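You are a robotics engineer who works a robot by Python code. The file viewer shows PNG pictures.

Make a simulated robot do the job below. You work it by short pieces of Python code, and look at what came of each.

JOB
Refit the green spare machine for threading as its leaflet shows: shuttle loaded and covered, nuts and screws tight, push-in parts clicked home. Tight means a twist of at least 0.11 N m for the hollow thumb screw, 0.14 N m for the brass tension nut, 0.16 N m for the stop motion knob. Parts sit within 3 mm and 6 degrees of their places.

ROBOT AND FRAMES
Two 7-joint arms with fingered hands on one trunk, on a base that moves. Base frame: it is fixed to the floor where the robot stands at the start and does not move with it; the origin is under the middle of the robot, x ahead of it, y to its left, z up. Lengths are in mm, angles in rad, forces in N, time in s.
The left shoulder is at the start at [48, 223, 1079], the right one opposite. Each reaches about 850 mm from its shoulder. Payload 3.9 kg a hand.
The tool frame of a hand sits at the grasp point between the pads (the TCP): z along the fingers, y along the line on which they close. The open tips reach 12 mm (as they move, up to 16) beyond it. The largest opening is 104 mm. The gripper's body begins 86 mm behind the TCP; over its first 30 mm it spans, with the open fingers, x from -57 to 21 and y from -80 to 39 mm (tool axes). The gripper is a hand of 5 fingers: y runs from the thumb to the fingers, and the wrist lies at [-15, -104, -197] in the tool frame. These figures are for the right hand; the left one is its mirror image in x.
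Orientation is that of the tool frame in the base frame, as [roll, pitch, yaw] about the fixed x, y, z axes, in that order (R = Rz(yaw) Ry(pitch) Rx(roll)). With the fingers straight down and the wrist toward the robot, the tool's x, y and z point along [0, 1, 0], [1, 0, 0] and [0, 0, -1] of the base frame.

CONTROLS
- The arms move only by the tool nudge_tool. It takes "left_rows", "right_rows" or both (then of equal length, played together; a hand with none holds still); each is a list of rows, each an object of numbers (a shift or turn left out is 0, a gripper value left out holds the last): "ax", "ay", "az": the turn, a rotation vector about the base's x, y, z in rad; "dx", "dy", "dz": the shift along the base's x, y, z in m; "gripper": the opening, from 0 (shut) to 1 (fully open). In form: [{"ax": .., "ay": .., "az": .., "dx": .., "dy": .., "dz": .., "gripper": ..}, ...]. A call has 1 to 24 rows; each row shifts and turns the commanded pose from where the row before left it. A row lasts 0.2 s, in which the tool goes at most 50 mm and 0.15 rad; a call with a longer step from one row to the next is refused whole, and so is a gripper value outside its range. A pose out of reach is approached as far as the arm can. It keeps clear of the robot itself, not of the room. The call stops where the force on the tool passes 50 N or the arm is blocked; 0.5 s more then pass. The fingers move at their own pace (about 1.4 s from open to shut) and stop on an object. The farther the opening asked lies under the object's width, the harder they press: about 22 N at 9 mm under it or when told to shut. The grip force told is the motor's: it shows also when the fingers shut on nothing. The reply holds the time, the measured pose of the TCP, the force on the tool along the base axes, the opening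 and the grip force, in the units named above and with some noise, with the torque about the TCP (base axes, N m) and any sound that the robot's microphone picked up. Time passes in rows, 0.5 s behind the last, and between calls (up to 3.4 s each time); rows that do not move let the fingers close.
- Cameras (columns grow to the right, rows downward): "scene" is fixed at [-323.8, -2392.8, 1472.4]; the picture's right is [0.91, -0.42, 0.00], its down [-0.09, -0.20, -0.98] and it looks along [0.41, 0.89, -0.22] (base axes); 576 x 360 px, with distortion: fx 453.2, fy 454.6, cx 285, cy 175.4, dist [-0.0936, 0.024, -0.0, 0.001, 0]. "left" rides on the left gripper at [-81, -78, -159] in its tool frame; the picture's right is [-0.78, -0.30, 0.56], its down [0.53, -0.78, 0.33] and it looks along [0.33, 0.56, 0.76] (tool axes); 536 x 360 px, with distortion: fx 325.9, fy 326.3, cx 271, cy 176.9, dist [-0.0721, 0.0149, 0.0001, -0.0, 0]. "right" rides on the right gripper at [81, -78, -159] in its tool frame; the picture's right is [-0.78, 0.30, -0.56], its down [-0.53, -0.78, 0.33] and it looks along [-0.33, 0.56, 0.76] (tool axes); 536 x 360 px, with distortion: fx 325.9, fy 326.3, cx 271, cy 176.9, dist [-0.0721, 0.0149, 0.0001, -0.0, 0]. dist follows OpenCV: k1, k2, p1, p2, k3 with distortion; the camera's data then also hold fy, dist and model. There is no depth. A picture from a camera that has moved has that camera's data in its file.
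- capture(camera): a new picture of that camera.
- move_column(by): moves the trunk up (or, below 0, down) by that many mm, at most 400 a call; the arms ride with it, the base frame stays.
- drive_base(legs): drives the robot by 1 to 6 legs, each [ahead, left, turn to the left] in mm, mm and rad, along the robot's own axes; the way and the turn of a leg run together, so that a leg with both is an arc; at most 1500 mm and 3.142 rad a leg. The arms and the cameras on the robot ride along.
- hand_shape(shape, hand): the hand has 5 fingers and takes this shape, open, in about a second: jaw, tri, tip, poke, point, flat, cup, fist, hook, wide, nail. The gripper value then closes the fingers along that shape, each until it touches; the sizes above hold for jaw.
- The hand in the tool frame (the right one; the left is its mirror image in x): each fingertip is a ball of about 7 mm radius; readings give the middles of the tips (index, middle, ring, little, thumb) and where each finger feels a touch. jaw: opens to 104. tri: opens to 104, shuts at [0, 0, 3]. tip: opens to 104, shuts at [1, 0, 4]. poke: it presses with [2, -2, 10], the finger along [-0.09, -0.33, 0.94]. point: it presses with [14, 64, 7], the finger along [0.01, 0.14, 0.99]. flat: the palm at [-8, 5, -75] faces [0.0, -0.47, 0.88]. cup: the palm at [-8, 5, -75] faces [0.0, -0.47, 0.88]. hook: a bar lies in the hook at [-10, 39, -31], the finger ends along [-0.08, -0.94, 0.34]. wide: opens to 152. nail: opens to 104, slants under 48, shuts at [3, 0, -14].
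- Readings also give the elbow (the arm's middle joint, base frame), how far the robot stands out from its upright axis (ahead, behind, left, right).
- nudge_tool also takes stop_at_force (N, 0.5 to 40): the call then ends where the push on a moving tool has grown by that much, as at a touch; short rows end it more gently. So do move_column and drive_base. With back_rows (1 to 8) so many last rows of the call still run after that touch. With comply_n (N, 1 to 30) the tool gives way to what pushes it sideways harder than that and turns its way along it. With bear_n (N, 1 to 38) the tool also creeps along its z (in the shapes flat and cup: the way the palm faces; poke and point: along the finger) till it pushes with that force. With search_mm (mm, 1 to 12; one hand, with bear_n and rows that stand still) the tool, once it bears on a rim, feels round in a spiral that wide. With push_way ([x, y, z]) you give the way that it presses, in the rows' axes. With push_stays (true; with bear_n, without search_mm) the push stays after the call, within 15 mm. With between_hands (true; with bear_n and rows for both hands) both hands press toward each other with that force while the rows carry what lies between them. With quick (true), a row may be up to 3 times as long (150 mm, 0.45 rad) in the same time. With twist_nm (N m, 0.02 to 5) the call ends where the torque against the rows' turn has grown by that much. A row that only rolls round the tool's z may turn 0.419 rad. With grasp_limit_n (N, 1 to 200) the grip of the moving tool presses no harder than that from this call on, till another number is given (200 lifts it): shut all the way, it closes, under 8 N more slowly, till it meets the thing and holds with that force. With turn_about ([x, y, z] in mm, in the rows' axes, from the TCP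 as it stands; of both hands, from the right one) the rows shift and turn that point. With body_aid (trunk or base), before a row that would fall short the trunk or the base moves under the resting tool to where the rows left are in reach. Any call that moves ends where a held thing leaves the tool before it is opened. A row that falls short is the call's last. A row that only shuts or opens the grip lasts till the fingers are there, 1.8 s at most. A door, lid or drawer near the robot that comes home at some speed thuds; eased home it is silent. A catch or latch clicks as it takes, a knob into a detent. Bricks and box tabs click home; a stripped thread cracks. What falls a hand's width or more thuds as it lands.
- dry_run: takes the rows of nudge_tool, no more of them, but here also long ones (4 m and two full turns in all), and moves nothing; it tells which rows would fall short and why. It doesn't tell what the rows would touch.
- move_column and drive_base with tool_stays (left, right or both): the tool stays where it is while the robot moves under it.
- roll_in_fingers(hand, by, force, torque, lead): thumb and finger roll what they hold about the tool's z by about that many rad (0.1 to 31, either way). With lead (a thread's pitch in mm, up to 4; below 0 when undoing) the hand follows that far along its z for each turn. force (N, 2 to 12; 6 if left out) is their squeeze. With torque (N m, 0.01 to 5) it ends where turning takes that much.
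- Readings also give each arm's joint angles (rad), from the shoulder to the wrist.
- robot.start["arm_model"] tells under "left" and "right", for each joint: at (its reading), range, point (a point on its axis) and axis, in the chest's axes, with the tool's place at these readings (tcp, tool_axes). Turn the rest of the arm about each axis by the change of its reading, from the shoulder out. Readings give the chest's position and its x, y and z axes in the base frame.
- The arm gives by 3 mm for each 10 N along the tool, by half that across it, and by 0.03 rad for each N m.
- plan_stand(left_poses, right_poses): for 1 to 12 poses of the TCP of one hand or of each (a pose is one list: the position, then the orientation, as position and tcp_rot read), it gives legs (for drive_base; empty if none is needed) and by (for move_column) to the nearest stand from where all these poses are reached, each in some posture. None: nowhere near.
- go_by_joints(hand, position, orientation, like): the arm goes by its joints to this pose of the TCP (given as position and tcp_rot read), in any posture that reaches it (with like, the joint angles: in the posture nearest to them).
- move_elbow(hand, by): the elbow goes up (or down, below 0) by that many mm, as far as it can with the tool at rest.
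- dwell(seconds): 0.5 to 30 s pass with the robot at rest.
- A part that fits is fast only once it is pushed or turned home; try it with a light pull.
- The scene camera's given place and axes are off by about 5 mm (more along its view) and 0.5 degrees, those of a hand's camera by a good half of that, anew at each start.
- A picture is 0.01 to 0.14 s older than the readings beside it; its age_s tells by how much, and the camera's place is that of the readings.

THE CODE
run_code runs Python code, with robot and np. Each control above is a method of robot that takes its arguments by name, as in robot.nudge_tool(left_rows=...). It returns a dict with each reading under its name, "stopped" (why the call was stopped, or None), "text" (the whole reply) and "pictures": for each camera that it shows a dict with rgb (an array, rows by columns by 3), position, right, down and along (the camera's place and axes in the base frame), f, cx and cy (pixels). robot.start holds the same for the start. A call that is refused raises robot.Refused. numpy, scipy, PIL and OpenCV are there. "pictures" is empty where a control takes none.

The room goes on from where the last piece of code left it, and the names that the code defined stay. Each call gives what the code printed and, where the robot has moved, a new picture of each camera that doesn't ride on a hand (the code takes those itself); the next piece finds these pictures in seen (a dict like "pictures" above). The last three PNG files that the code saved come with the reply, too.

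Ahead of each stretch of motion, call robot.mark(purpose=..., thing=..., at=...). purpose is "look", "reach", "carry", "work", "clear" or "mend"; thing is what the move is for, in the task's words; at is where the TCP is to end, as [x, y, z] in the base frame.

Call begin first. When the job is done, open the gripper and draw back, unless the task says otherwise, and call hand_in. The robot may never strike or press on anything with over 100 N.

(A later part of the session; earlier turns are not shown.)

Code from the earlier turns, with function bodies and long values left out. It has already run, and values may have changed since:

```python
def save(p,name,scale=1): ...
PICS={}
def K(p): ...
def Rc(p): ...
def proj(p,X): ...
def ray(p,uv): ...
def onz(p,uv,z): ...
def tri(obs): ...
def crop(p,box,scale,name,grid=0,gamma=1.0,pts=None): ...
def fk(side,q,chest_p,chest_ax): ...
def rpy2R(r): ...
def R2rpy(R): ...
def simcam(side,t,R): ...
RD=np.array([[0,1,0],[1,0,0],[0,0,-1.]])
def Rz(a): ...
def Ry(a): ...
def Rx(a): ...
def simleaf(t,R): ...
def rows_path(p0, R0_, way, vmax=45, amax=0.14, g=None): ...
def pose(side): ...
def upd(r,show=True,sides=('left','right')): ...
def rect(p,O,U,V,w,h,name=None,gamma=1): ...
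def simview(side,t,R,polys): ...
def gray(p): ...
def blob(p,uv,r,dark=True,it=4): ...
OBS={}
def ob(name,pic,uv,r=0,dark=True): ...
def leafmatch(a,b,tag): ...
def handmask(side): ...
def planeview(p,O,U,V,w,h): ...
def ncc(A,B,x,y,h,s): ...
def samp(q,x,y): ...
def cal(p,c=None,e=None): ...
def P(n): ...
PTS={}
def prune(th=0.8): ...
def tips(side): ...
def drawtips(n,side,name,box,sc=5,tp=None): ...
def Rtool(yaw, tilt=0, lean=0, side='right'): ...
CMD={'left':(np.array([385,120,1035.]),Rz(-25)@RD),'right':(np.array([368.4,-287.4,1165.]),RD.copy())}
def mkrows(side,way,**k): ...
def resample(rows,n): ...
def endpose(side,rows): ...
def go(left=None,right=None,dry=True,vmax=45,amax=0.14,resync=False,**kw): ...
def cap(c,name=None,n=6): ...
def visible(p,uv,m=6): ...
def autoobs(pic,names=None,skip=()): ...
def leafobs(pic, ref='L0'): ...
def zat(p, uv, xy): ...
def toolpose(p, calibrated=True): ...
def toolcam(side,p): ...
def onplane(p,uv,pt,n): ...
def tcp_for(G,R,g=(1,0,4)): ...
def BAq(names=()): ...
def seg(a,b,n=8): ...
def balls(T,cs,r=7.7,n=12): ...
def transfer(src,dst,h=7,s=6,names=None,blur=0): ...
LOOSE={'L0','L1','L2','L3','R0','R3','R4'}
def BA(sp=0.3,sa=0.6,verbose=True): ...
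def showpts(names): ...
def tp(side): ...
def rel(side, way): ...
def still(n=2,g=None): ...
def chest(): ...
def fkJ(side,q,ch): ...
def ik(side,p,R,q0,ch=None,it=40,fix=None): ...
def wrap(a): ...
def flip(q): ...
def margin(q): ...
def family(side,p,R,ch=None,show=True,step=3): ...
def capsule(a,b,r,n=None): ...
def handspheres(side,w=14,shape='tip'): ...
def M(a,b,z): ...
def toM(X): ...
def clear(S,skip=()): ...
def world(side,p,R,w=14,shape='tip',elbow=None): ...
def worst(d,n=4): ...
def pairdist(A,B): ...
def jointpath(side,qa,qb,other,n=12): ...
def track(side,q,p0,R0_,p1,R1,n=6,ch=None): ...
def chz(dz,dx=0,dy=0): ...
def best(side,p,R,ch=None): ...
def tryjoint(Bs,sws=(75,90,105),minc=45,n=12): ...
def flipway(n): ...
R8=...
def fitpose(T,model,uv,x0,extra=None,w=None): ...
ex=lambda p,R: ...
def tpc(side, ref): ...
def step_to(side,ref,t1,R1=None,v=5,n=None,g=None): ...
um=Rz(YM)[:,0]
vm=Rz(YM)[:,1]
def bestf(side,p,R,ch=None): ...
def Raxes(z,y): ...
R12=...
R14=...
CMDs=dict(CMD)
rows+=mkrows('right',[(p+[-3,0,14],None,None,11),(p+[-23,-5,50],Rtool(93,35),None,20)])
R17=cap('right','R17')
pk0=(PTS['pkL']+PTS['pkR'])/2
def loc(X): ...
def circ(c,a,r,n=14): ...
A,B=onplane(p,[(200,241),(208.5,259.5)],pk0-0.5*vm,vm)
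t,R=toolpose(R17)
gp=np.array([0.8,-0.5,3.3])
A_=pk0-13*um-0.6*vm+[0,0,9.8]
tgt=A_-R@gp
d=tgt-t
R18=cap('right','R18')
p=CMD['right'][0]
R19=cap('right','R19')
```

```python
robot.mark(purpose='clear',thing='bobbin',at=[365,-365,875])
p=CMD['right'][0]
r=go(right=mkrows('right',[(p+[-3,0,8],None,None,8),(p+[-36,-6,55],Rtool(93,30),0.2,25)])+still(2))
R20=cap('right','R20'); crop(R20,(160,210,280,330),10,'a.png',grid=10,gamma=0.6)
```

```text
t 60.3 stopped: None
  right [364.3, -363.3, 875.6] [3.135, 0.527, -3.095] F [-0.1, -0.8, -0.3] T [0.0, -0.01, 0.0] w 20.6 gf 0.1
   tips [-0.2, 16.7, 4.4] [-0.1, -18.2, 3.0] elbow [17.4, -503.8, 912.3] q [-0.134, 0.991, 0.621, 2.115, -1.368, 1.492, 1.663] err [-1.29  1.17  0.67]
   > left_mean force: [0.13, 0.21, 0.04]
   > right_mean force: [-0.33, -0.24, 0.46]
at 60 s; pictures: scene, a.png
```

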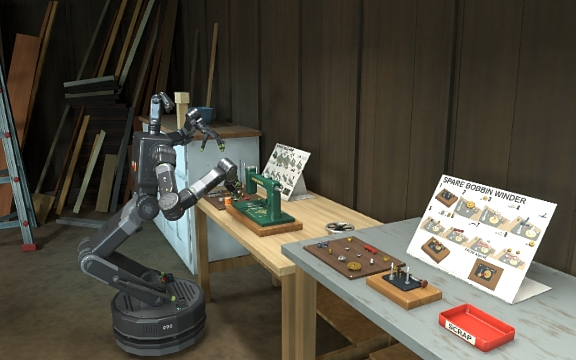

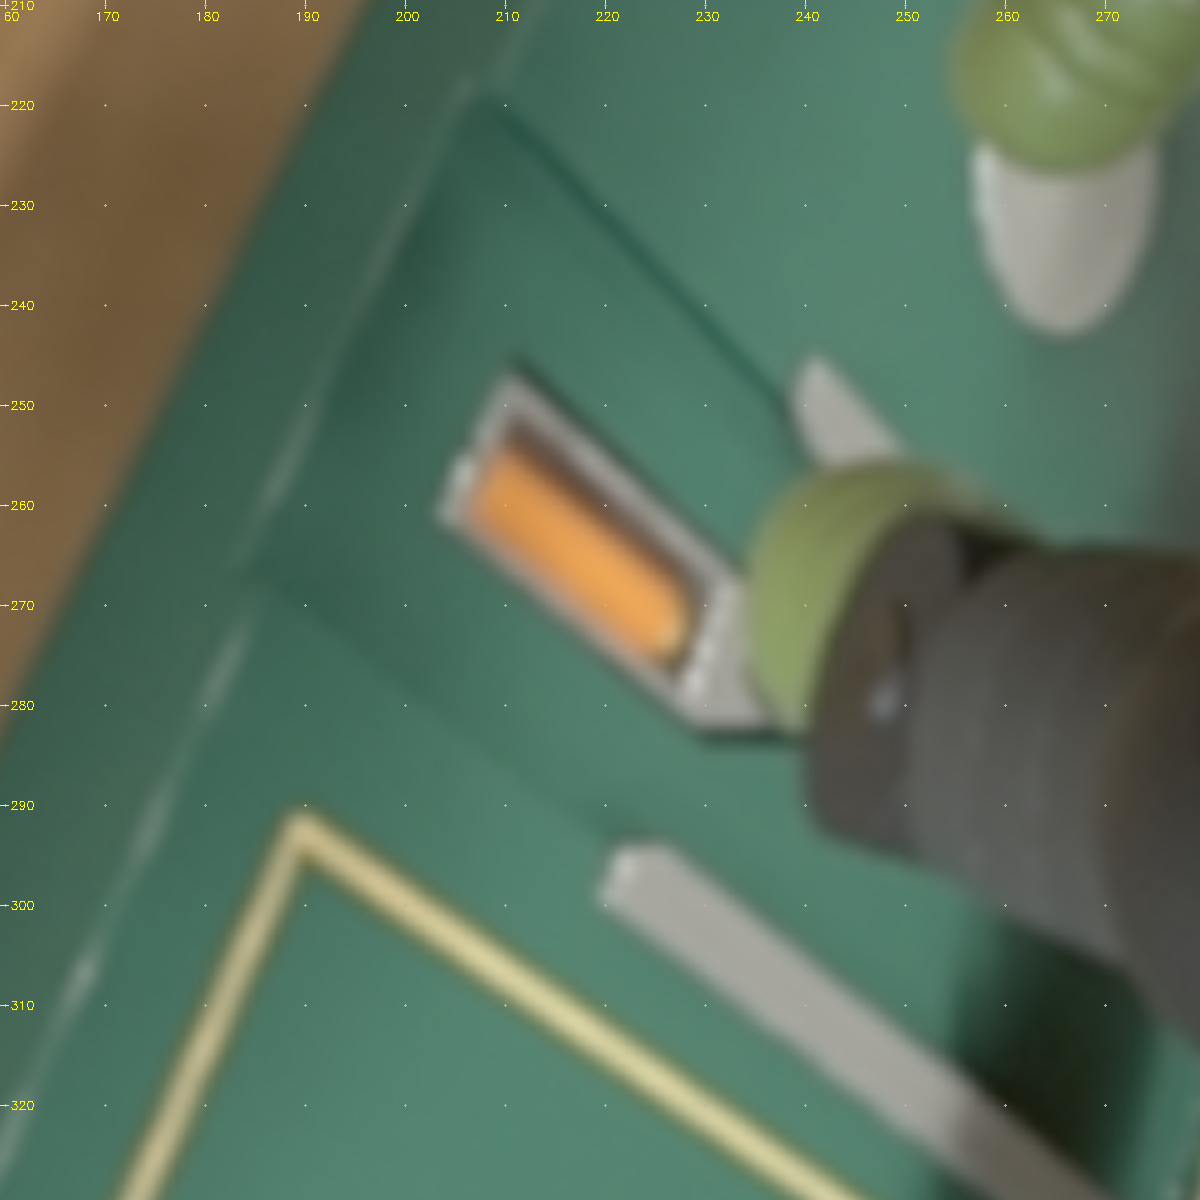

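```python
ob('gFL','R20',(189.7,292.3)); ob('pkSR','R20',(230,284)); ob('pkL','R20',(211.2,244.7))
ob('lipRo','R20',(219,299.5)); ob('lipRo','R17',(204.7,290.3)); ob('lipRo','R11',(214,296.7)); ob('lipRo','R8',(212.5,285.3)); ob('lipRo','R14',(196,277.5)); ob('lipRo','R7',(48.8,215.8))
ob('lipLo','R20',(241.2,244.7)); ob('lipLo','R17',(229.7,232.7)); ob('lipLo','R11',(235.5,233)); ob('lipLo','R7',(66,173))
ob('chR','R20',(185.3,269.8)); ob('chR','R17',(171.3,254)); ob('chR','R8',(164.8,239.7)); ob('chR','R11',(169.8,257.7))
ob('chL','R20',(209,218.5)); ob('chL','R17',(196.5,201)); ob('chL','R8',(195.5,179.3)); ob('chL','R11',(193.3,200.7))
BA(verbose=False); showpts(['gFL','lipRo','lipLo','chR','chL'])
pk0=(PTS['pkL']+PTS['pkR'])/2
print(pk0); print(loc([PTS[n] for n in ['lipRo','lipLo','chR','chL','gFL']]))
zl=PTS['lipRo'][2]
print('lip inner R',loc(onz(P('R8'),[(222,278.5),(275,320)],zl)),'L',loc(onz(P('R17'),[(229,244),(238.5,256)],zl)))
print('far edge',loc(onz(P('R7'),[(133,234),(141,210)],zl)))
crop(R12,(215,0,345,145),8,'a.png',grid=10,gamma=0.7)
crop(PICS['L4'],(350,205,480,345),8,'b.png',grid=10,gamma=0.8)
```

```text
left [-1.33 -1.79  4.04 -2.26 -4.57  2.57] sd [0.74 0.85 0.77 1.22 1.32 1.24]
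right [ 3.08 -0.46  2.74  4.17  0.9  -1.87] sd [0.68 0.47 0.64 0.98 0.95 1.03]
R17 9 rms 0.31 [ 1.16  0.86 -0.   -0.53  0.59 -0.16]
R20 7 rms 0.69 [ 1.24  0.26 -0.05 -0.41  0.58 -0.2 ]
gFL [ 398.66 -392.2   813.21] {'R0': [-0.2, 0.2], 'R7': [-0.2, -0.1], 'R8': [0.3, -0.2], 'R11': [0.3, -0.0], 'R14': [-0.3, 0.5], 'R17': [-0.0, -0.2], 'R20': [-0.1, 0.2]}
lipRo [ 433.47 -382.17  813.3 ] {'R20': [0.3, 0.5], 'R17': [-0.2, 0.1], 'R11': [-0.2, -0.2], 'R8': [0.3, 0.3], 'R14': [0.0, -0.8], 'R7': [-0.4, -0.0]}
lipLo [ 431.42 -332.99  813.87] {'R20': [0.2, 0.2], 'R17': [-0.0, -0.4], 'R11': [-0.1, 0.1], 'R7': [0.0, 0.1]}
chR [ 385.01 -380.38  812.88] {'R20': [0.9, -2.1], 'R17': [-0.2, 0.2], 'R8': [-0.3, 0.0], 'R11': [-0.0, 0.3]}
chL [ 382.18 -340.22  812.86] {'R20': [-0.5, -0.5], 'R17': [0.4, 0.3], 'R8': [-0.0, -0.1], 'R11': [0.0, 0.2]}
[ 401.8  -359.39  809.93]
[[ 30.43 -24.41   3.36]
 [ 30.96  24.8    3.93]
 [-17.87 -20.08   2.95]
 [-18.6   20.17   2.92]
 [ -4.86 -32.6    3.27]]
lip inner R [[ 35.97 -17.2    3.36]
 [114.24 -17.2    3.36]] L [[37.31 17.53  3.36]
 [57.54 17.02  3.36]]
far edge [[150.23 -17.32   3.36]
 [151.11  17.15   3.36]]
at 60 s; pictures: a.png, b.png
```

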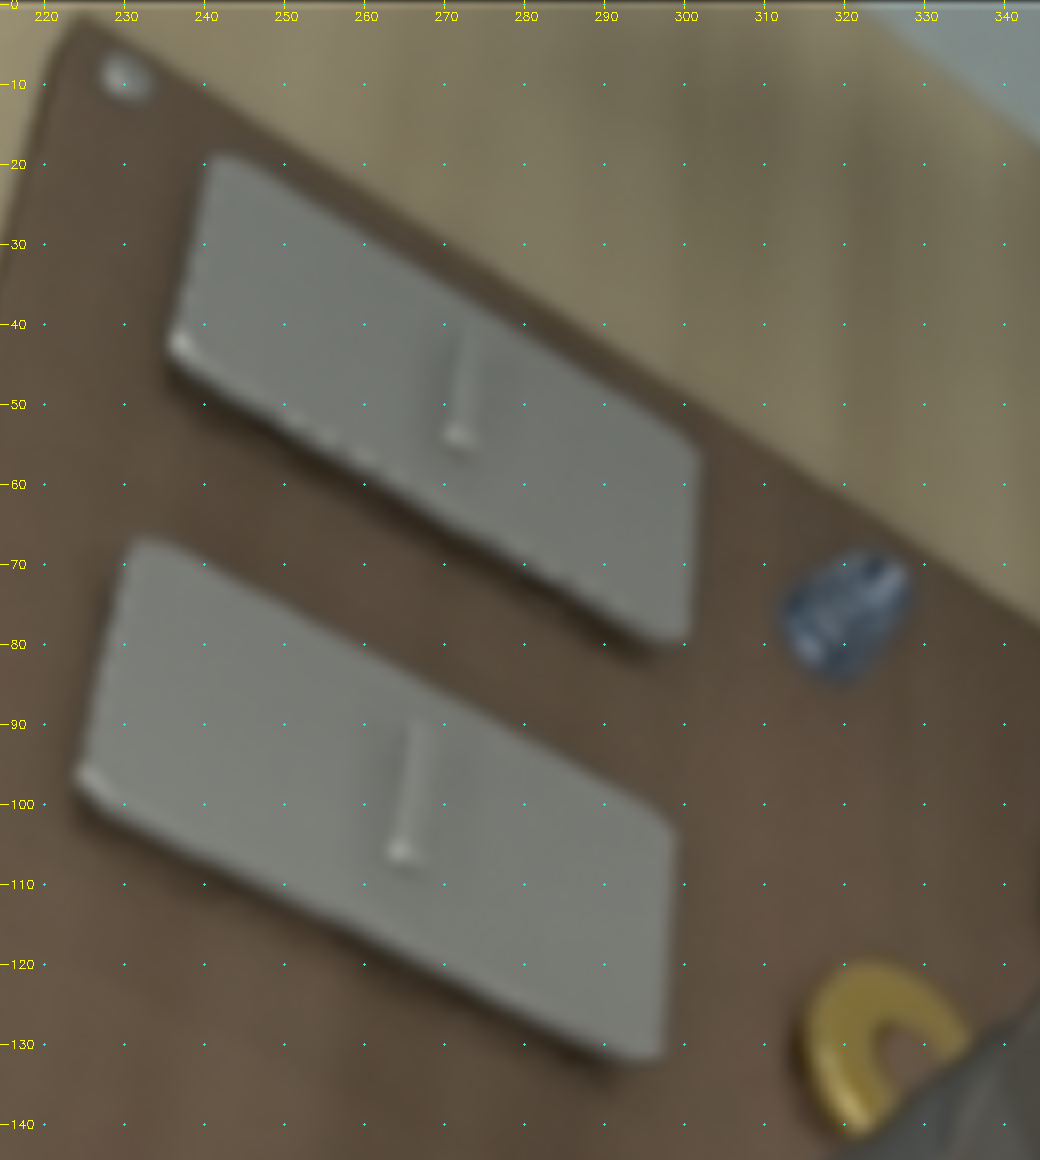

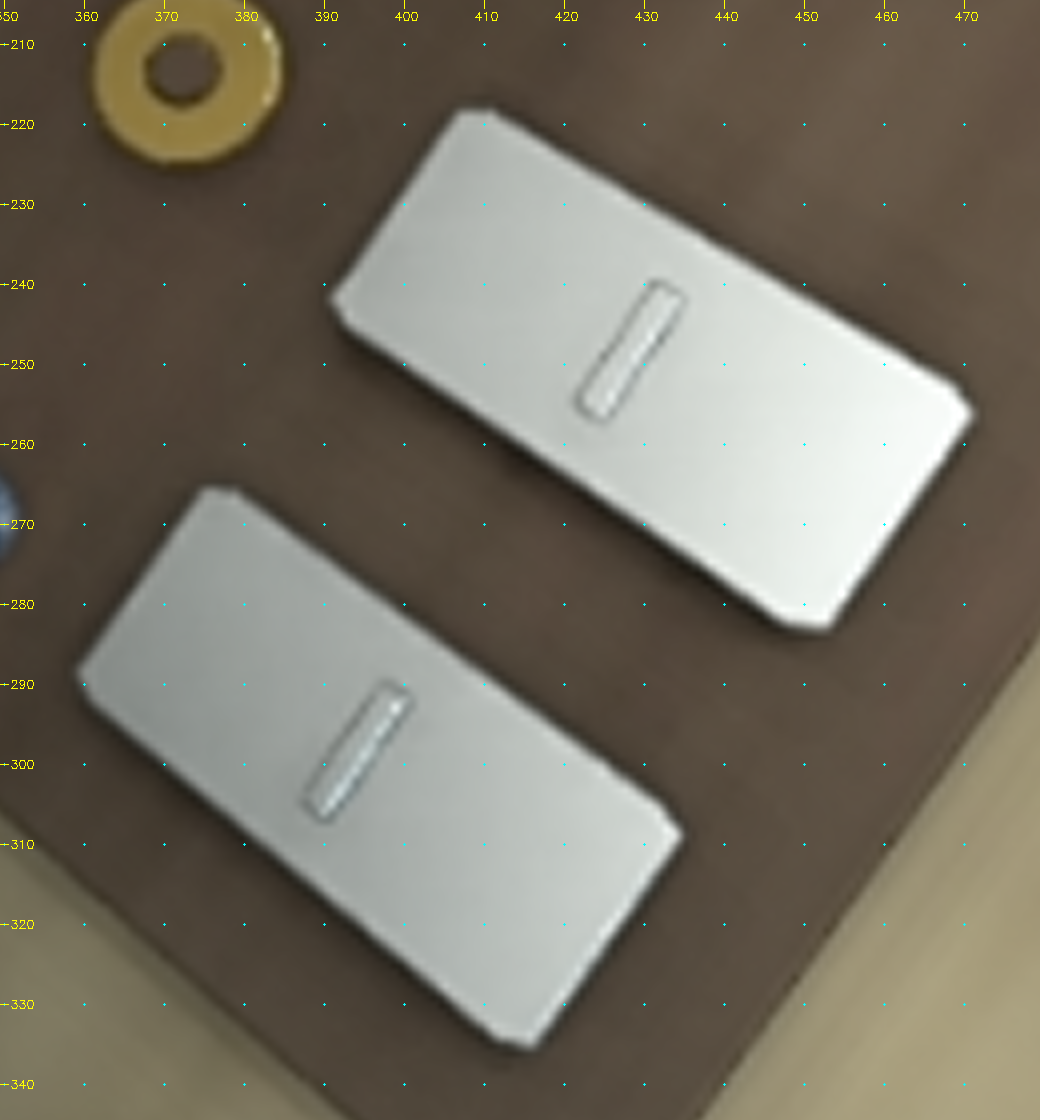

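```python
OBS['chR'].pop('R20')
pl={'p1a':((471.3,256),(223.5,96.5)),'p1b':((453.3,283.2),(231.3,66.8)),'p1c':((406.7,218.2),(297.3,131)),'p1d':((390.6,242),(299.2,103)),
    'p2a':((434.8,308.8),(235.5,42.5)),'p2b':((416.2,335.5),(241.3,18.7)),'p2c':((374.7,265.5),(300.7,79)),'p2d':((359,289),(302.2,56)),
    'r1':((428.2,248.3),(265.6,97.5)),'r2':((394,298.3),(272.4,47.3)),'washer':((372.3,213.3),(329,132.5)),'bee':((341.6,267.2),(323.7,70.3))}
for n,(a,b) in pl.items(): print(n,tri([(P('L4'),a),(P('R12'),b)]))
print(onz(P('L4'),[(432.8,240.8),(423.7,255.8),(431,239.3),(435.3,241.7)],784))
print(onz(P('L4'),[(411.5,218.5),(468.5,252.3),(394,246),(448,282.3)],781.5))
crop(R8,(150,265,260,330),10,'a.png',grid=10,gamma=0.6)
crop(R14,(170,200,260,330),8,'b.png',grid=10,gamma=0.6)
```

```text
p1a (array([333.09,  50.88, 780.68]), [0.42, 0.42])
p1b (array([331.39,  85.96, 782.68]), [0.27, 0.27])
p1c (array([413.26,  55.46, 782.45]), [0.1, 0.1])
p1d (array([411.42,  90.5 , 783.  ]), [0.19, 0.19])
p2a (array([329.95, 120.44, 780.95]), [0.3, 0.3])
p2b (array([328.18, 155.91, 782.21]), [0.01, 0.01])
p2c (array([410.15, 125.29, 782.14]), [0.02, 0.02])
p2d (array([407.88, 160.06, 782.97]), [0.12, 0.12])
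r1 (array([371.71,  70.85, 785.19]), [0.71, 0.71])
r2 (array([368.48, 140.3 , 785.17]), [0.49, 0.49])
washer (array([452.48,  74.42, 783.79]), [0.48, 0.48])
bee (array([438.56, 153.74, 787.97]), [1.66, 1.66])
[[373.58  60.6  784.  ]
 [371.68  80.62 784.  ]
 [376.11  60.32 784.  ]
 [370.85  59.86 784.  ]]
[[408.79  52.47 781.5 ]
 [337.72  49.17 781.5 ]
 [405.9   91.94 781.5 ]
 [335.86  88.64 781.5 ]]
at 60 s; pictures: a.png, b.png
```

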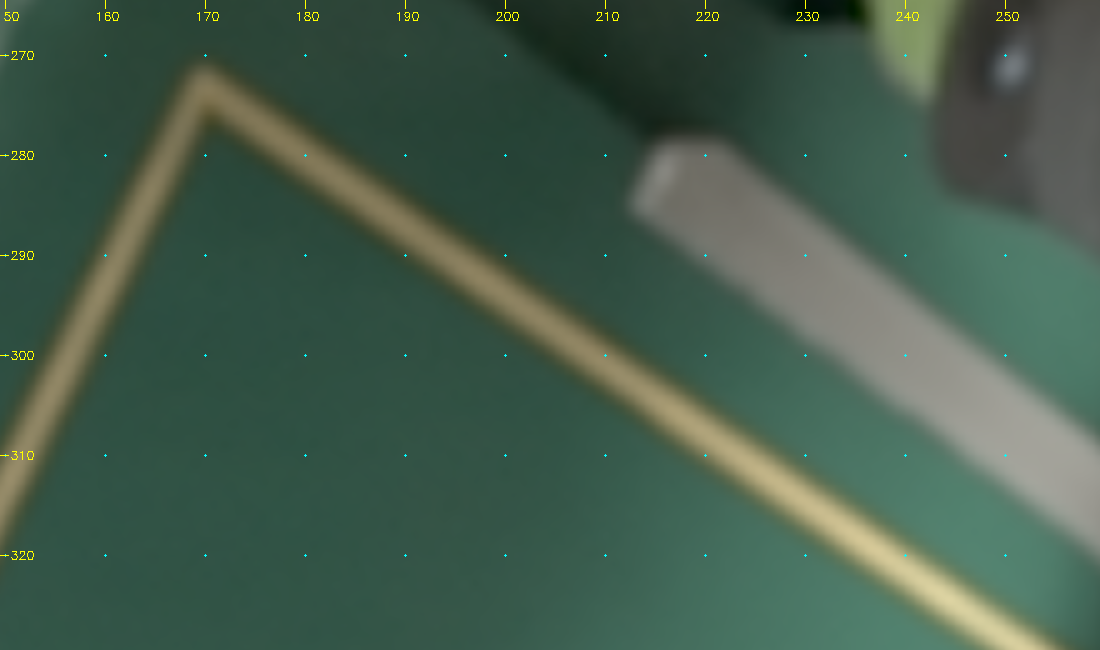

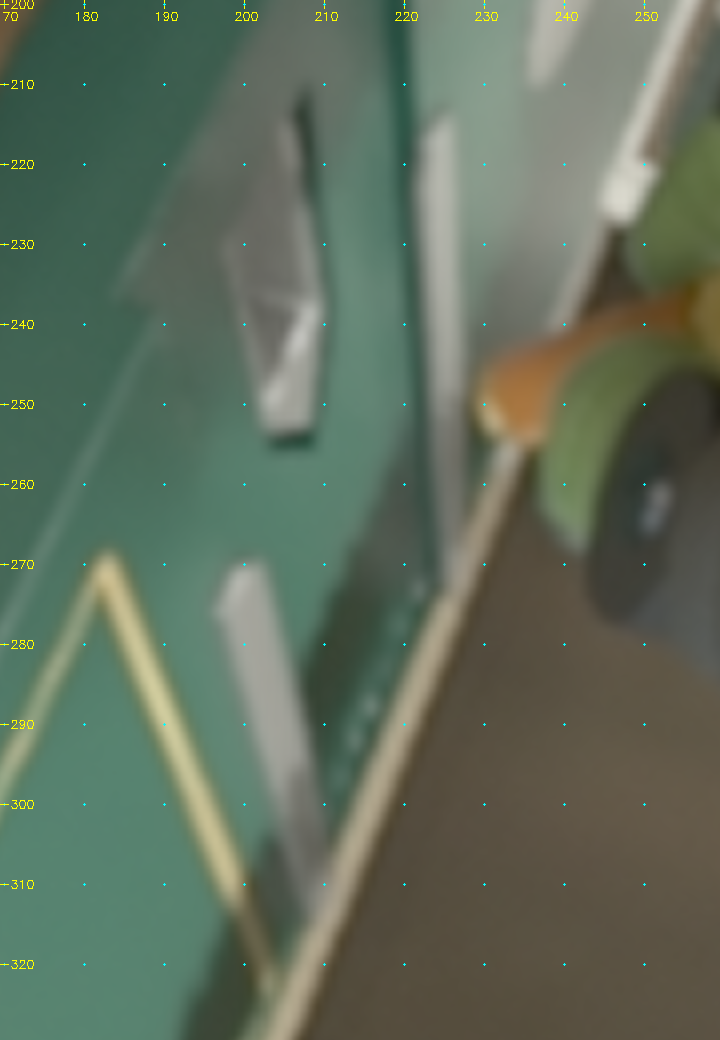

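```python
print(onz(P('S1'),[(281,246)],850),onz(P('S1'),[(281,246)],900),onz(P('S1'),[(279,275),(185,191)],765))
robot.mark(purpose='reach',thing='slide plate',at=[345,69,785])
r=upd(robot.drive_base(legs=[[0,-290,0]],tool_stays='left')); print(r['text'])
L7=cap('left','L7'); R21=cap('right','R21'); save(L7,'a.png',2); save(R21,'b.png',2)
print(tp('left')[0],tp('right')[0])
```

```text
[[ 321.99 -975.48  850.  ]] [[  269.88 -1089.5    900.  ]] [[  288.75 -1030.7    765.  ]
 [  249.11   271.31   765.  ]]
t 66.7 stopped: None
  left [384.1, 120.1, 1034.2] [-3.14, -0.002, 1.132] F [-0.1, -0.1, 1.5] T [-0.01, 0.02, 0.01] w 103.6 gf 0.0
  right [363.8, -653.3, 875.6] [3.139, 0.527, -3.098] F [0.9, 0.1, -0.5] T [0.02, 0.02, -0.02] w 20.6 gf 0.0
clock: 66.7
left_position: [384.1, 120.1, 1034.2]
left_tcp_rot: [-3.14, -0.002, 1.132]
left_wrist_force: [-0.1, -0.1, 1.5]
left_ft_torque: [-0.01, 0.02, 0.01]
left_grip_width: 103.6
left_gripper_force: 0.0
left_shape: jaw
left_fingertips: [[-5.8, 57.9, 2.8], [10.6, 59.4, 4.2], [28.3, 59.8, 0.4], [42.3, 56.9, -18.7], [0.2, -58.3, 1.4]]
left_joint angles: [1.278, 1.681, -0.663, 1.976, 1.859, -1.353, -0.061]
left_elbow: [31.7, 260.4, 1101.9]
right_position: [363.8, -653.3, 875.6]
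right_tcp_rot: [3.139, 0.527, -3.098]
right_wrist_force: [0.9, 0.1, -0.5]
right_ft_torque: [0.02, 0.02, -0.02]
right_grip_width: 20.6
right_gripper_force: 0.0
right_shape: tip
right_fingertips: [[-0.2, 16.7, 4.4], [-8.5, -4.3, -46.8], [-25.5, -7.1, -56.4], [-37.0, -7.0, -62.4], [-0.1, -18.2, 3.0]]
right_joint angles: [-0.134, 0.991, 0.621, 2.115, -1.368, 1.492, 1.663]
right_elbow: [18.1, -792.9, 911.0]
trunk travel left (down, up): [-201.0, 191.0]
robot x, y, heading: [1.2, -285.8, -0.007]
stands out: [462.0, 416.0, 614.0, 573.0]
chest position: [6.7, -289.7, 1083.1]
chest axes: [[0.9915, -0.003, -0.1301], [0.003, 1.0, 0.0002], [0.1301, -0.0006, 0.9915]]
[ 381.95  119.28 1033.45] [ 363.14 -656.11  876.51]
at 67 s; pictures: scene, a.png, b.png
```

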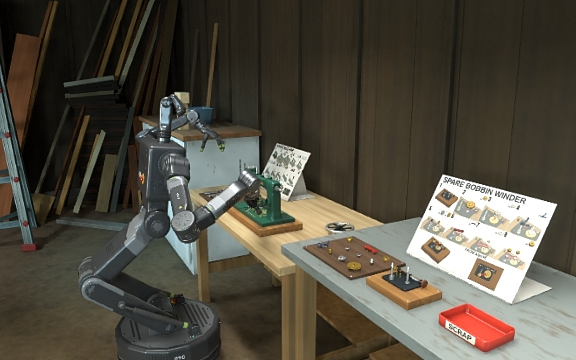

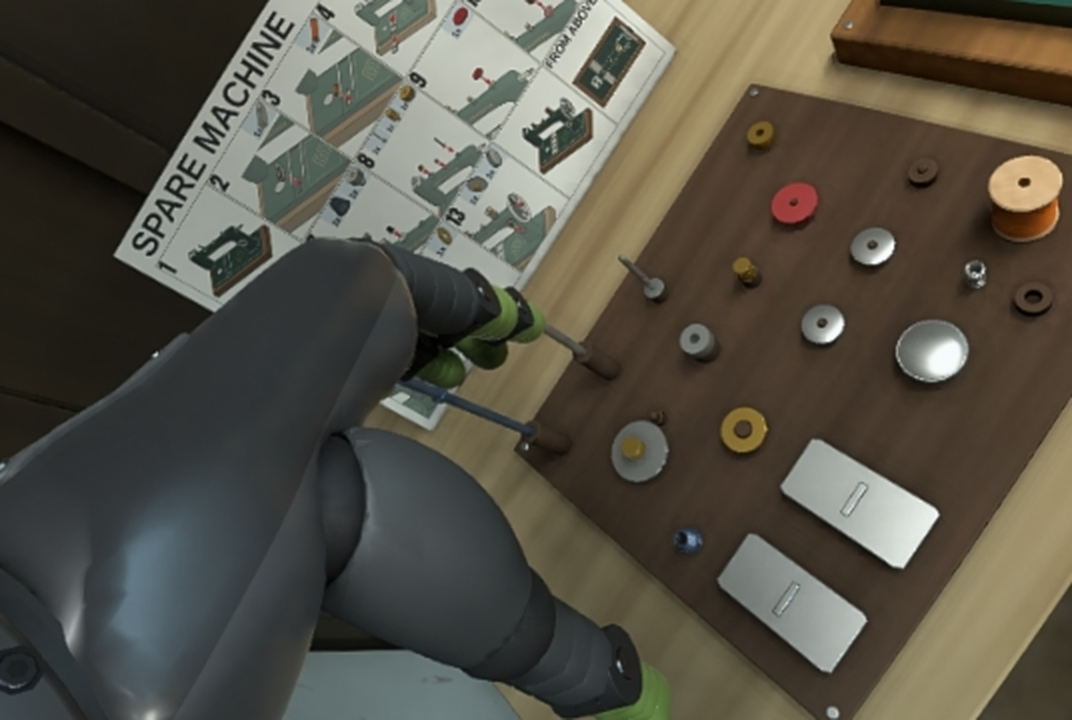

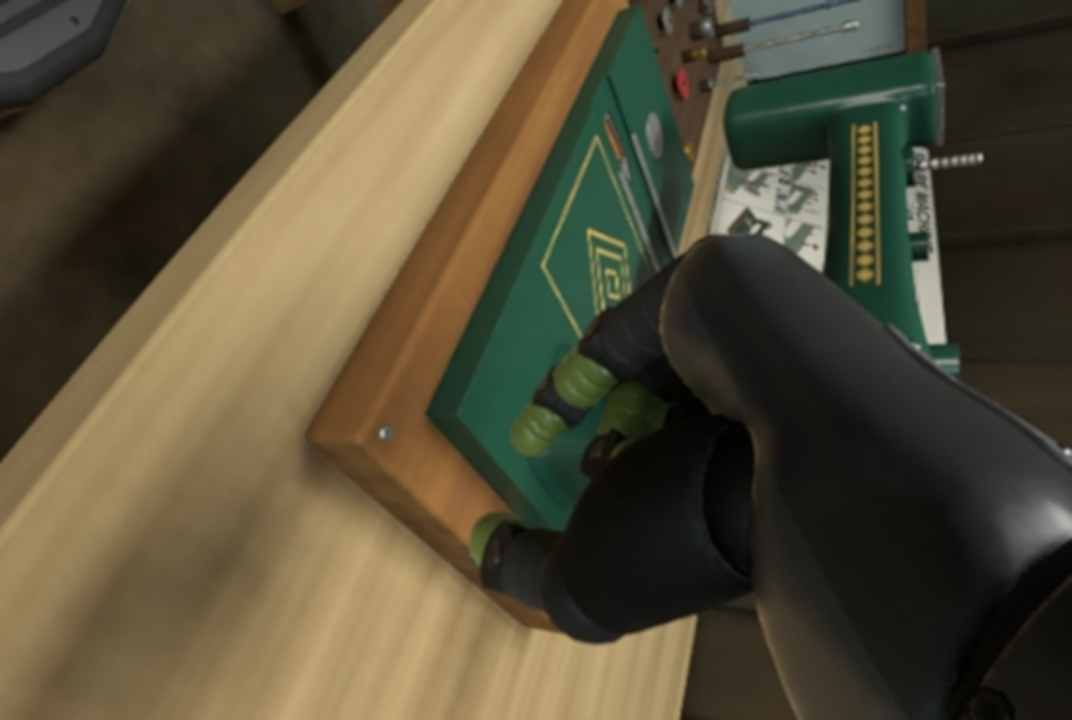

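```python
LOOSE.update(['L7','R21'])
transfer('L4','L7',s=8); autoobs('L7')
ob('wrivFR','R21',(192.3,216.5),5,False); ob('gFL','R21',(298.3,68.5)); ob('studtop','R21',(491.5,78.5)); ob('bedFR','R21',(228.5,208.3))
BA(verbose=False); showpts(['wrivFR','gFL','studtop','bedFR'])
CMD['left']=(pose('left')[0],Rz(-25.2)@RD); CMD['right']=pose('right')
for p,R in [((345,69.5,785),Rtool(-87.3,0,0,'left')),((342,139,785),Rtool(-87.3,0,0,'left')),((364,-361,815),Rtool(-87,0,0,'left')),((486,-355,825),Rtool(-87,50,0,'left'))]:
    print(p,worst(clear(world('left',np.array(p,float),R,40,'jaw'),())))
    family('left',p,R)
```

```text
L4 L7 9
L7 {'rivFR': [-0.1, -0.5], 'rivFL': [0.4, -0.1], 'nut': [0.3, -0.3], 'felt': [0.7, -0.6], 'disc1': [0.8, -0.5], 'disc2': [0.7, -0.4], 'tscrew': [0.4, -0.4], 'spool': [0.6, -0.2], 'pintop': [2.5, -5.6]}
left [-1.65 -1.67  4.   -2.31 -3.96  2.4 ] sd [0.72 0.83 0.76 1.2  1.28 1.19]
right [ 2.99 -0.41  2.72  4.4   1.   -2.27] sd [0.66 0.47 0.63 0.93 0.9  0.99]
R20 6 rms 0.31 [ 1.09  0.38 -0.12 -0.4   0.63 -0.28]
L7 18 rms 0.92 [-0.72  0.11  0.39 -0.62  0.24  0.89]
R21 4 rms 0.08 [ 0.38 -0.53  0.37  0.79  0.15 -1.24]
wrivFR [ 380.69 -629.13  794.45] {'R0': [-0.1, 0.1], 'S1': [-0.3, 0.2], 'R21': [0.1, 0.1]}
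gFL [ 398.72 -392.24  813.08] {'R0': [-0.2, 0.2], 'R7': [-0.2, -0.1], 'R8': [0.2, -0.2], 'R11': [0.3, -0.0], 'R14': [-0.3, 0.5], 'R17': [-0.1, -0.2], 'R20': [0.0, 0.0], 'R21': [0.1, 0.0]}
studtop [ 467.94 -364.4  1022.32] {'R0': [0.2, 0.0], 'S1': [0.3, -0.2], 'R2': [-0.1, -0.1], 'R21': [-0.1, -0.1]}
bedFR [ 396.11 -608.83  812.78] {'R0': [-0.0, 0.1], 'S1': [0.4, -0.1], 'R21': [-0.0, -0.0]}
(345, 69.5, 785) [('table', 1), ('knob', 18), ('washer', 44), ('disc2', 61)]
 sw 0 q [ 0.48  0.27  0.61  1.88  0.96 -2.49 -1.44] elbow [169.  32. 790.] m -0.48 fl -0.48
 sw 15 q [ 0.37  0.44  0.49  1.88  1.21 -2.3  -1.29] elbow [132.  83. 798.] m -0.29 fl -0.29
 sw 30 q [ 0.27  0.62  0.37  1.88  1.4  -2.09 -1.22] elbow [102. 132. 822.] m -0.08 fl -0.08
 sw 45 q [ 0.19  0.82  0.26  1.88  1.55 -1.87 -1.2 ] elbow [ 78. 177. 859.] m 0.14 fl 0.14
 sw 60 q [ 0.12  1.02  0.15  1.88  1.69 -1.65 -1.21] elbow [ 64. 215. 908.] m 0.35 fl 0.35
 sw 75 q [ 0.08  1.22  0.03  1.88  1.84 -1.44 -1.25] elbow [ 60. 243. 964.] m 0.57 fl 0.57
 sw 90 q [ 0.14  1.41 -0.19  1.88  1.99 -1.24 -1.32] elbow [  66.  258. 1022.] m 0.63 fl 0.63
 sw 105 q [ 2.31  1.5  -2.53  1.88  2.18 -1.05 -1.44] elbow [  83.  261. 1084.] m 0.04 fl 0.04
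 sw 120 q [-0.42  1.84  0.04  1.88  2.44 -0.88 -1.63] elbow [ 110.  250. 1144.] m 0.42 fl 0.63
 sw 135 q [-0.44  2.04 -0.11  1.88  2.76 -0.77 -1.88] elbow [ 142.  228. 1191.] m 0.11 fl 0.52
(342, 139, 785) [('table', 1), ('bee', 51), ('washer', 55), ('knob', 78)]
 sw 0 q [ 0.53  0.38  0.71  1.7   0.89 -2.52 -1.64] elbow [176.  69. 809.] m -0.52 fl -0.52
 sw 15 q [ 0.4   0.53  0.59  1.7   1.17 -2.35 -1.48] elbow [137. 110. 816.] m -0.34 fl -0.34
 sw 30 q [ 0.29  0.69  0.47  1.7   1.38 -2.16 -1.41] elbow [103. 151. 838.] m -0.15 fl -0.15
 sw 45 q [ 0.18  0.87  0.37  1.7   1.56 -1.96 -1.38] elbow [ 75. 189. 872.] m 0.05 fl 0.05
 sw 60 q [ 0.08  1.05  0.27  1.7   1.72 -1.75 -1.4 ] elbow [ 57. 221. 917.] m 0.26 fl 0.26
 sw 75 q [-0.02  1.23  0.18  1.7   1.88 -1.55 -1.44] elbow [ 49. 245. 970.] m 0.45 fl 0.45
 sw 90 q [-0.14  1.42  0.11  1.7   2.05 -1.37 -1.52] elbow [  53.  259. 1026.] m 0.64 fl 0.64
 sw 105 q [-0.03  1.61 -0.17  1.7   2.25 -1.19 -1.64] elbow [  67.  263. 1083.] m 0.61 fl 0.81
 sw 120 q [-0.25  1.79 -0.14  1.7   2.49 -1.05 -1.8 ] elbow [  91.  255. 1135.] m 0.38 fl 0.77
 sw 135 q [-0.36  1.98 -0.22  1.7   2.76 -0.95 -2.01] elbow [ 123.  237. 1180.] m 0.10 fl 0.59
(364, -361, 815) [('bed', -7), ('wood', 5), ('head', 22), ('arm', 31)]
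 sw 0 q [ 0.55 -0.22 -0.48  1.96  0.59 -1.97 -0.62] elbow [ 192. -146.  796.] m 0.04 fl 0.04
 sw 15 q [ 0.66 -0.05 -0.62  1.96  0.77 -1.83 -0.45] elbow [224. -94. 804.] m 0.18 fl 0.18
 sw 30 q [ 0.79  0.11 -0.78  1.96  0.93 -1.66 -0.3 ] elbow [258. -44. 829.] m 0.35 fl 0.16
 sw 45 q [ 0.95  0.24 -0.97  1.96  1.07 -1.47 -0.18] elbow [289.  -3. 868.] m 0.53 fl 0.04
 sw 60 q [ 1.14  0.34 -1.18  1.96  1.18 -1.27 -0.08] elbow [317.  27. 919.] m 0.56 fl -0.06
 sw 75 q [ 1.36  0.4  -1.42  1.96  1.29 -1.06 -0.  ] elbow [339.  43. 978.] m 0.56 fl -0.14
 sw 90 q [ 1.59  0.41 -1.67  1.96  1.38 -0.84  0.06] elbow [ 352.   45. 1042.] m 0.56 fl -0.08
 sw 105 q [ 1.81  0.36 -1.91  1.96  1.48 -0.62  0.11] elbow [ 358.   32. 1105.] m 0.56 fl -0.03
 sw 120 q [ 2.01  0.27 -2.13  1.96  1.61 -0.39  0.12] elbow [ 354.    5. 1165.] m 0.44 fl -0.02
 sw 135 q [ 2.18  0.14 -2.32  1.96  1.88 -0.17 -0.02] elbow [ 342.  -33. 1216.] m 0.25 fl -0.12
(486, -355, 825) [('bed', -4), ('head', 3), ('arm', 4), ('wood', 12)]
 sw 0 q [ 0.39 -0.16 -0.56  2.02  0.13 -1.3  -1.21] elbow [ 143. -129.  772.] m 0.24 fl -0.15
 sw 15 q [ 0.51  0.01 -0.7   2.02  0.19 -1.26 -0.98] elbow [182. -76. 780.] m 0.41 fl -0.09
 sw 30 q [ 0.66  0.16 -0.86  2.02  0.24 -1.21 -0.74] elbow [222. -29. 804.] m 0.50 fl -0.04
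 sw 45 q [ 0.84  0.28 -1.06  2.02  0.27 -1.15 -0.5 ] elbow [261.   9. 842.] m 0.50 fl -0.01
 sw 60 q [ 1.05  0.37 -1.28  2.02  0.29 -1.09 -0.26] elbow [297.  34. 893.] m 0.50 fl 0.01
 sw 75 q [ 1.27  0.4  -1.51  2.02  0.3  -1.02 -0.  ] elbow [327.  44. 951.] m 0.50 fl -0.14
 sw 90 q [ 1.5   0.39 -1.76  2.02  0.28 -0.96  0.26] elbow [ 349.   41. 1014.] m 0.50 fl -0.00
 sw 105 q [ 1.72  0.33 -1.99  2.02  0.24 -0.9   0.54] elbow [ 362.   22. 1077.] m 0.50 fl -0.04
 sw 120 q [ 1.91  0.22 -2.19  2.02  0.18 -0.85  0.83] elbow [ 364.  -10. 1135.] m 0.37 fl -0.10
 sw 135 q [ 2.08  0.08 -2.37  2.02  0.1  -0.82  1.14] elbow [ 355.  -53. 1186.] m 0.20 fl -0.18
at 67 s; pictures: none, as the robot has not moved
```

```python
OBS['pintop'].pop('L7')
robot.mark(purpose='reach',thing='slide plate',at=[345,69.5,785])
r=upd(robot.hand_shape(shape='tri',hand='left'),sides=('left',)); print(r['left_fingertips'])
Rpl=Rtool(-87.3,0,0,'left')
way=rel('left',[((355,85,890),Rtool(-76,0,0,'left'),0.5,24),((345,70,818),Rpl,0.5,20)])
r=go(left=mkrows('left',way)+still(2))
if r:
    L8=cap('left','L8'); save(L8,'a.png',2); print(r['left_fingertips'],tp('left')[0])
```

```text
t 67.5 stopped: None
  left [384.1, 120.6, 1034.1] [-3.14, -0.002, 1.132] F [-0.1, -0.1, -0.5] T [0.02, 0.02, 0.02] w 102.0 gf 0.1
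[[-8.3, 57.7, 3.2], [9.1, 59.0, 3.7], [25.2, -7.3, -53.0], [36.6, -9.3, -54.6], [0.2, -58.3, 1.4]]
t 71.0 stopped: None
  left [348.6, 71.5, 817.8] [-3.135, 0.0, 0.052] F [0.6, 0.6, -0.3] T [-0.04, -0.01, 0.0] w 51.6 gf 0.1
   tips [-9.0, 32.4, 3.6] [0.0, -34.9, 2.9] elbow [72.3, 258.5, 1071.5] q [1.023, 1.555, -1.087, 1.906, 2.128, -1.182, -1.346] err [ 1.47  1.19 -1.04]
   > left_mean force: [0.17, -0.13, -0.14]
   > right_mean force: [0.04, -0.14, 0.0]
[[-9.0, 32.4, 3.6], [7.4, 32.9, 4.3], [24.0, -7.0, -56.1], [36.5, -8.4, -62.0], [0.0, -34.9, 2.9]] [347.82  69.86 816.12]
at 71 s; pictures: scene, a.png
```

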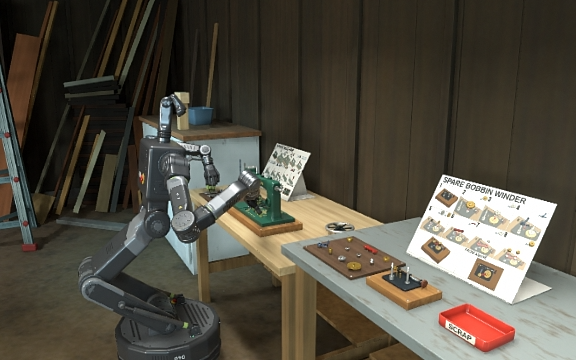

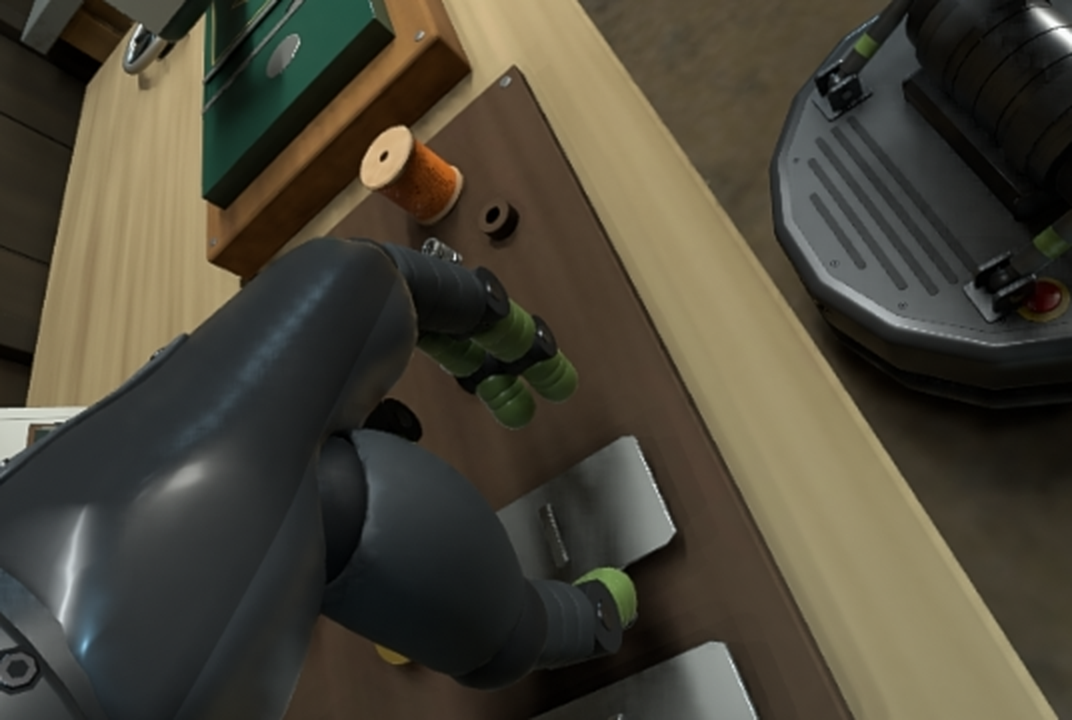

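```python
ob('spool','L8',(192.5,78),3,True); ob('rivNR','L8',(252.5,40.5),4,False); ob('wrivFL','L8',(210,18),4,False)
T=toolcam('left',L8)
crop(L8,(225,165,385,345),6.5,'a.png',grid=10,gamma=0.7,pts=balls(T,L8['tips'][[0,1,4]]))
crop(L7,(350,205,480,345),8,'b.png',grid=10,gamma=0.8)
```

```text
at 71 s; pictures: a.png, b.png
```

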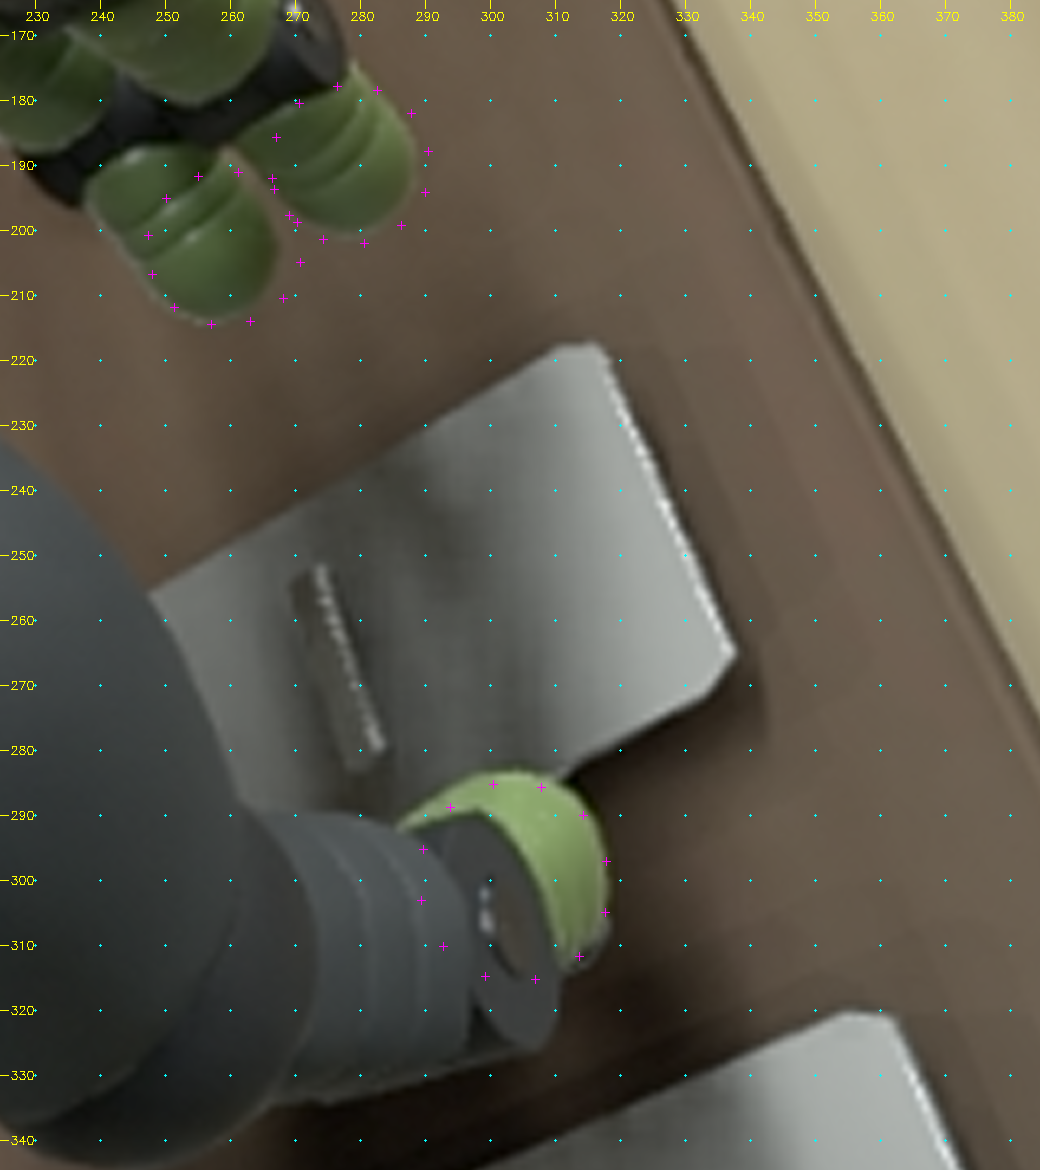

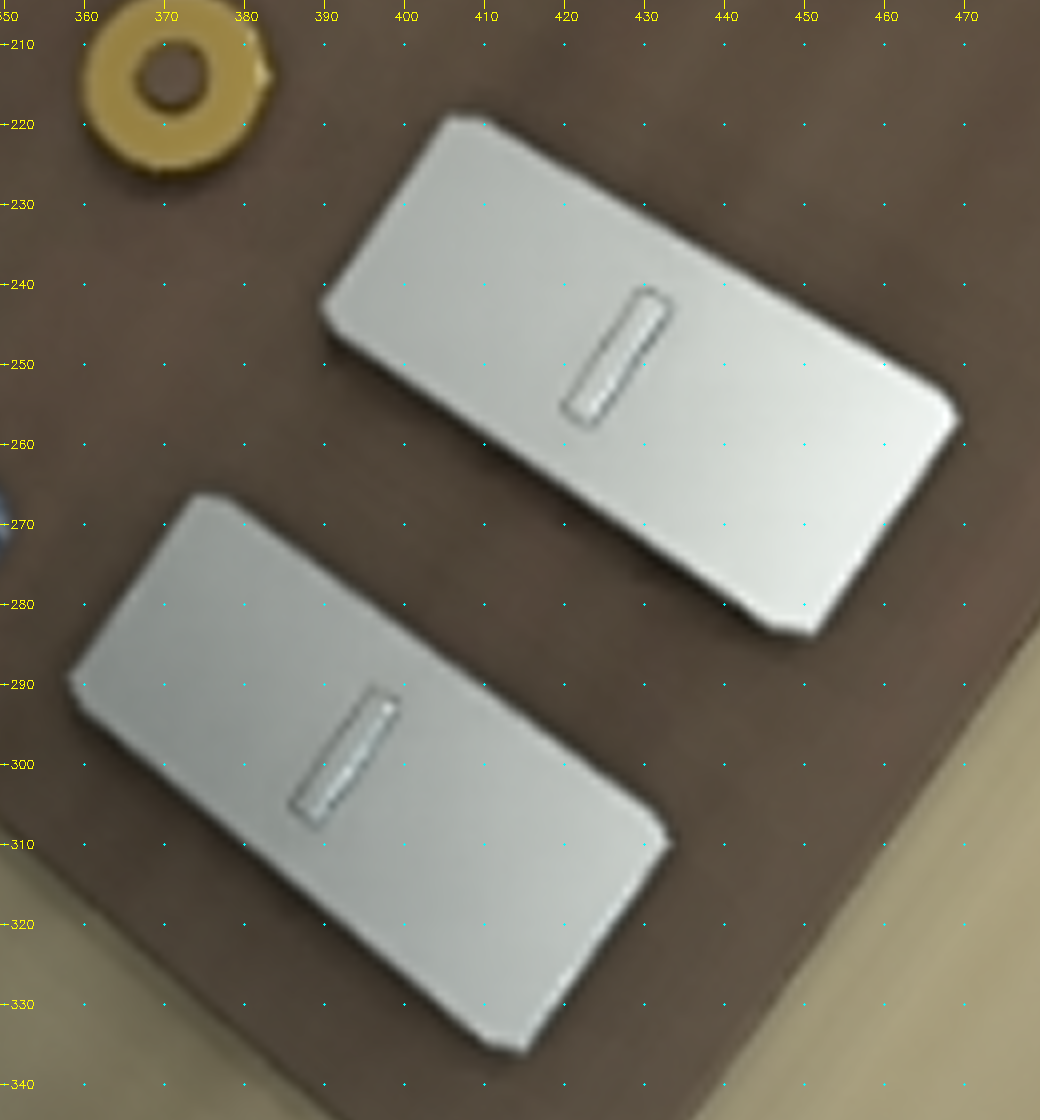

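```python
for n,d in {'p1a':{'L8':(316.7,217.4),'L4':(471.3,256),'L7':(469.6,256.7)},'p1b':{'L8':(338,265.2),'L4':(453.3,283.2),'L7':(451.3,283.8),'R12':(231.3,66.8)},
            'p2a':{'L8':(362.3,321.2),'L4':(434.8,308.8),'L7':(433.5,310)},'p1a2':{'L8':(310.5,217.7),'L7':(467.3,253)},'p1b2':{'L8':(333,271.7),'L7':(446,283)},'p2a2':{'L8':(355,320),'L7':(431.3,305.7)},
            'p2b':{'L4':(416.2,335.5),'L7':(415,336.2),'R12':(241.3,18.7)}}.items():
    for k,uv in d.items(): ob(n,k,uv)
BA(verbose=False); showpts(['p1a','p1b','p1a2','p1b2','p2a','p2a2','p2b','spool','rivNR','wrivFL'])
print(toolpose(L8)[0],toolpose(L8,False)[0])
```

```text
left [-1.66 -2.57  4.15 -3.05 -4.77  3.85] sd [0.59 0.64 0.68 1.17 1.09 0.94]
right [ 3.36 -0.59  2.91  3.94  0.6  -1.22] sd [0.59 0.4  0.59 0.85 0.84 0.82]
R20 6 rms 0.31 [ 1.14  0.38 -0.12 -0.4   0.63 -0.28]
L7 24 rms 0.15 [-0.13  0.07  0.42 -0.91 -0.59  0.46]
R21 4 rms 0.08 [ 0.32 -0.73  0.35  1.01  0.11 -1.14]
L8 9 rms 0.12 [-0.04 -0.19 -0.07  0.2  -0.02  0.1 ]
p1a [334.03  51.13 781.59] {'L8': [0.1, -0.1], 'L4': [-0.1, -0.1], 'L7': [-0.1, 0.0]}
p1b [331.94  86.35 782.46] {'L8': [-0.1, -0.0], 'L4': [-0.3, -0.1], 'L7': [0.2, 0.1], 'R12': [-0.1, -0.0]}
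p1a2 [338.15  49.25 781.86] {'L8': [0.1, -0.2], 'L7': [-0.3, -0.0]}
p1b2 [336.46  88.83 782.69] {'L8': [-0.1, 0.2], 'L7': [0.3, -0.0]}
p2a [330.51 120.68 781.91] {'L8': [-0.0, 0.0], 'L4': [0.1, 0.2], 'L7': [-0.0, -0.2]}
p2a2 [334.68 118.65 781.04] {'L8': [-0.0, 0.1], 'L7': [0.1, -0.0]}
p2b [328.69 156.15 782.23] {'L4': [0.1, -0.0], 'L7': [0.0, 0.1], 'R12': [0.1, 0.1]}
spool [ 391.78 -125.84  810.71] {'R0': [0.2, -0.0], 'L3': [-0.1, 0.2], 'S1': [-0.2, 0.1], 'R3': [-0.1, -0.1], 'R2': [0.0, -0.1], 'R7': [-0.2, 0.2], 'R12': [0.1, -0.1], 'L7': [-0.0, -0.1], 'L8': [0.0, -0.3]}
rivNR [ 333.24 -167.41  770.7 ] {'R0': [0.1, 0.1], 'S1': [-0.0, -0.2], 'R2': [-0.0, -0.0], 'L8': [0.0, 0.0]}
wrivFL [ 362.35 -221.35  794.07] {'R0': [0.1, 0.4], 'R7': [0.3, -0.0], 'R8': [-0.1, -0.1], 'L8': [-0.1, 0.1]}
[347.72  69.7  816.27] [347.82  69.86 816.12]
at 71 s; pictures: none, as the robot has not moved
```

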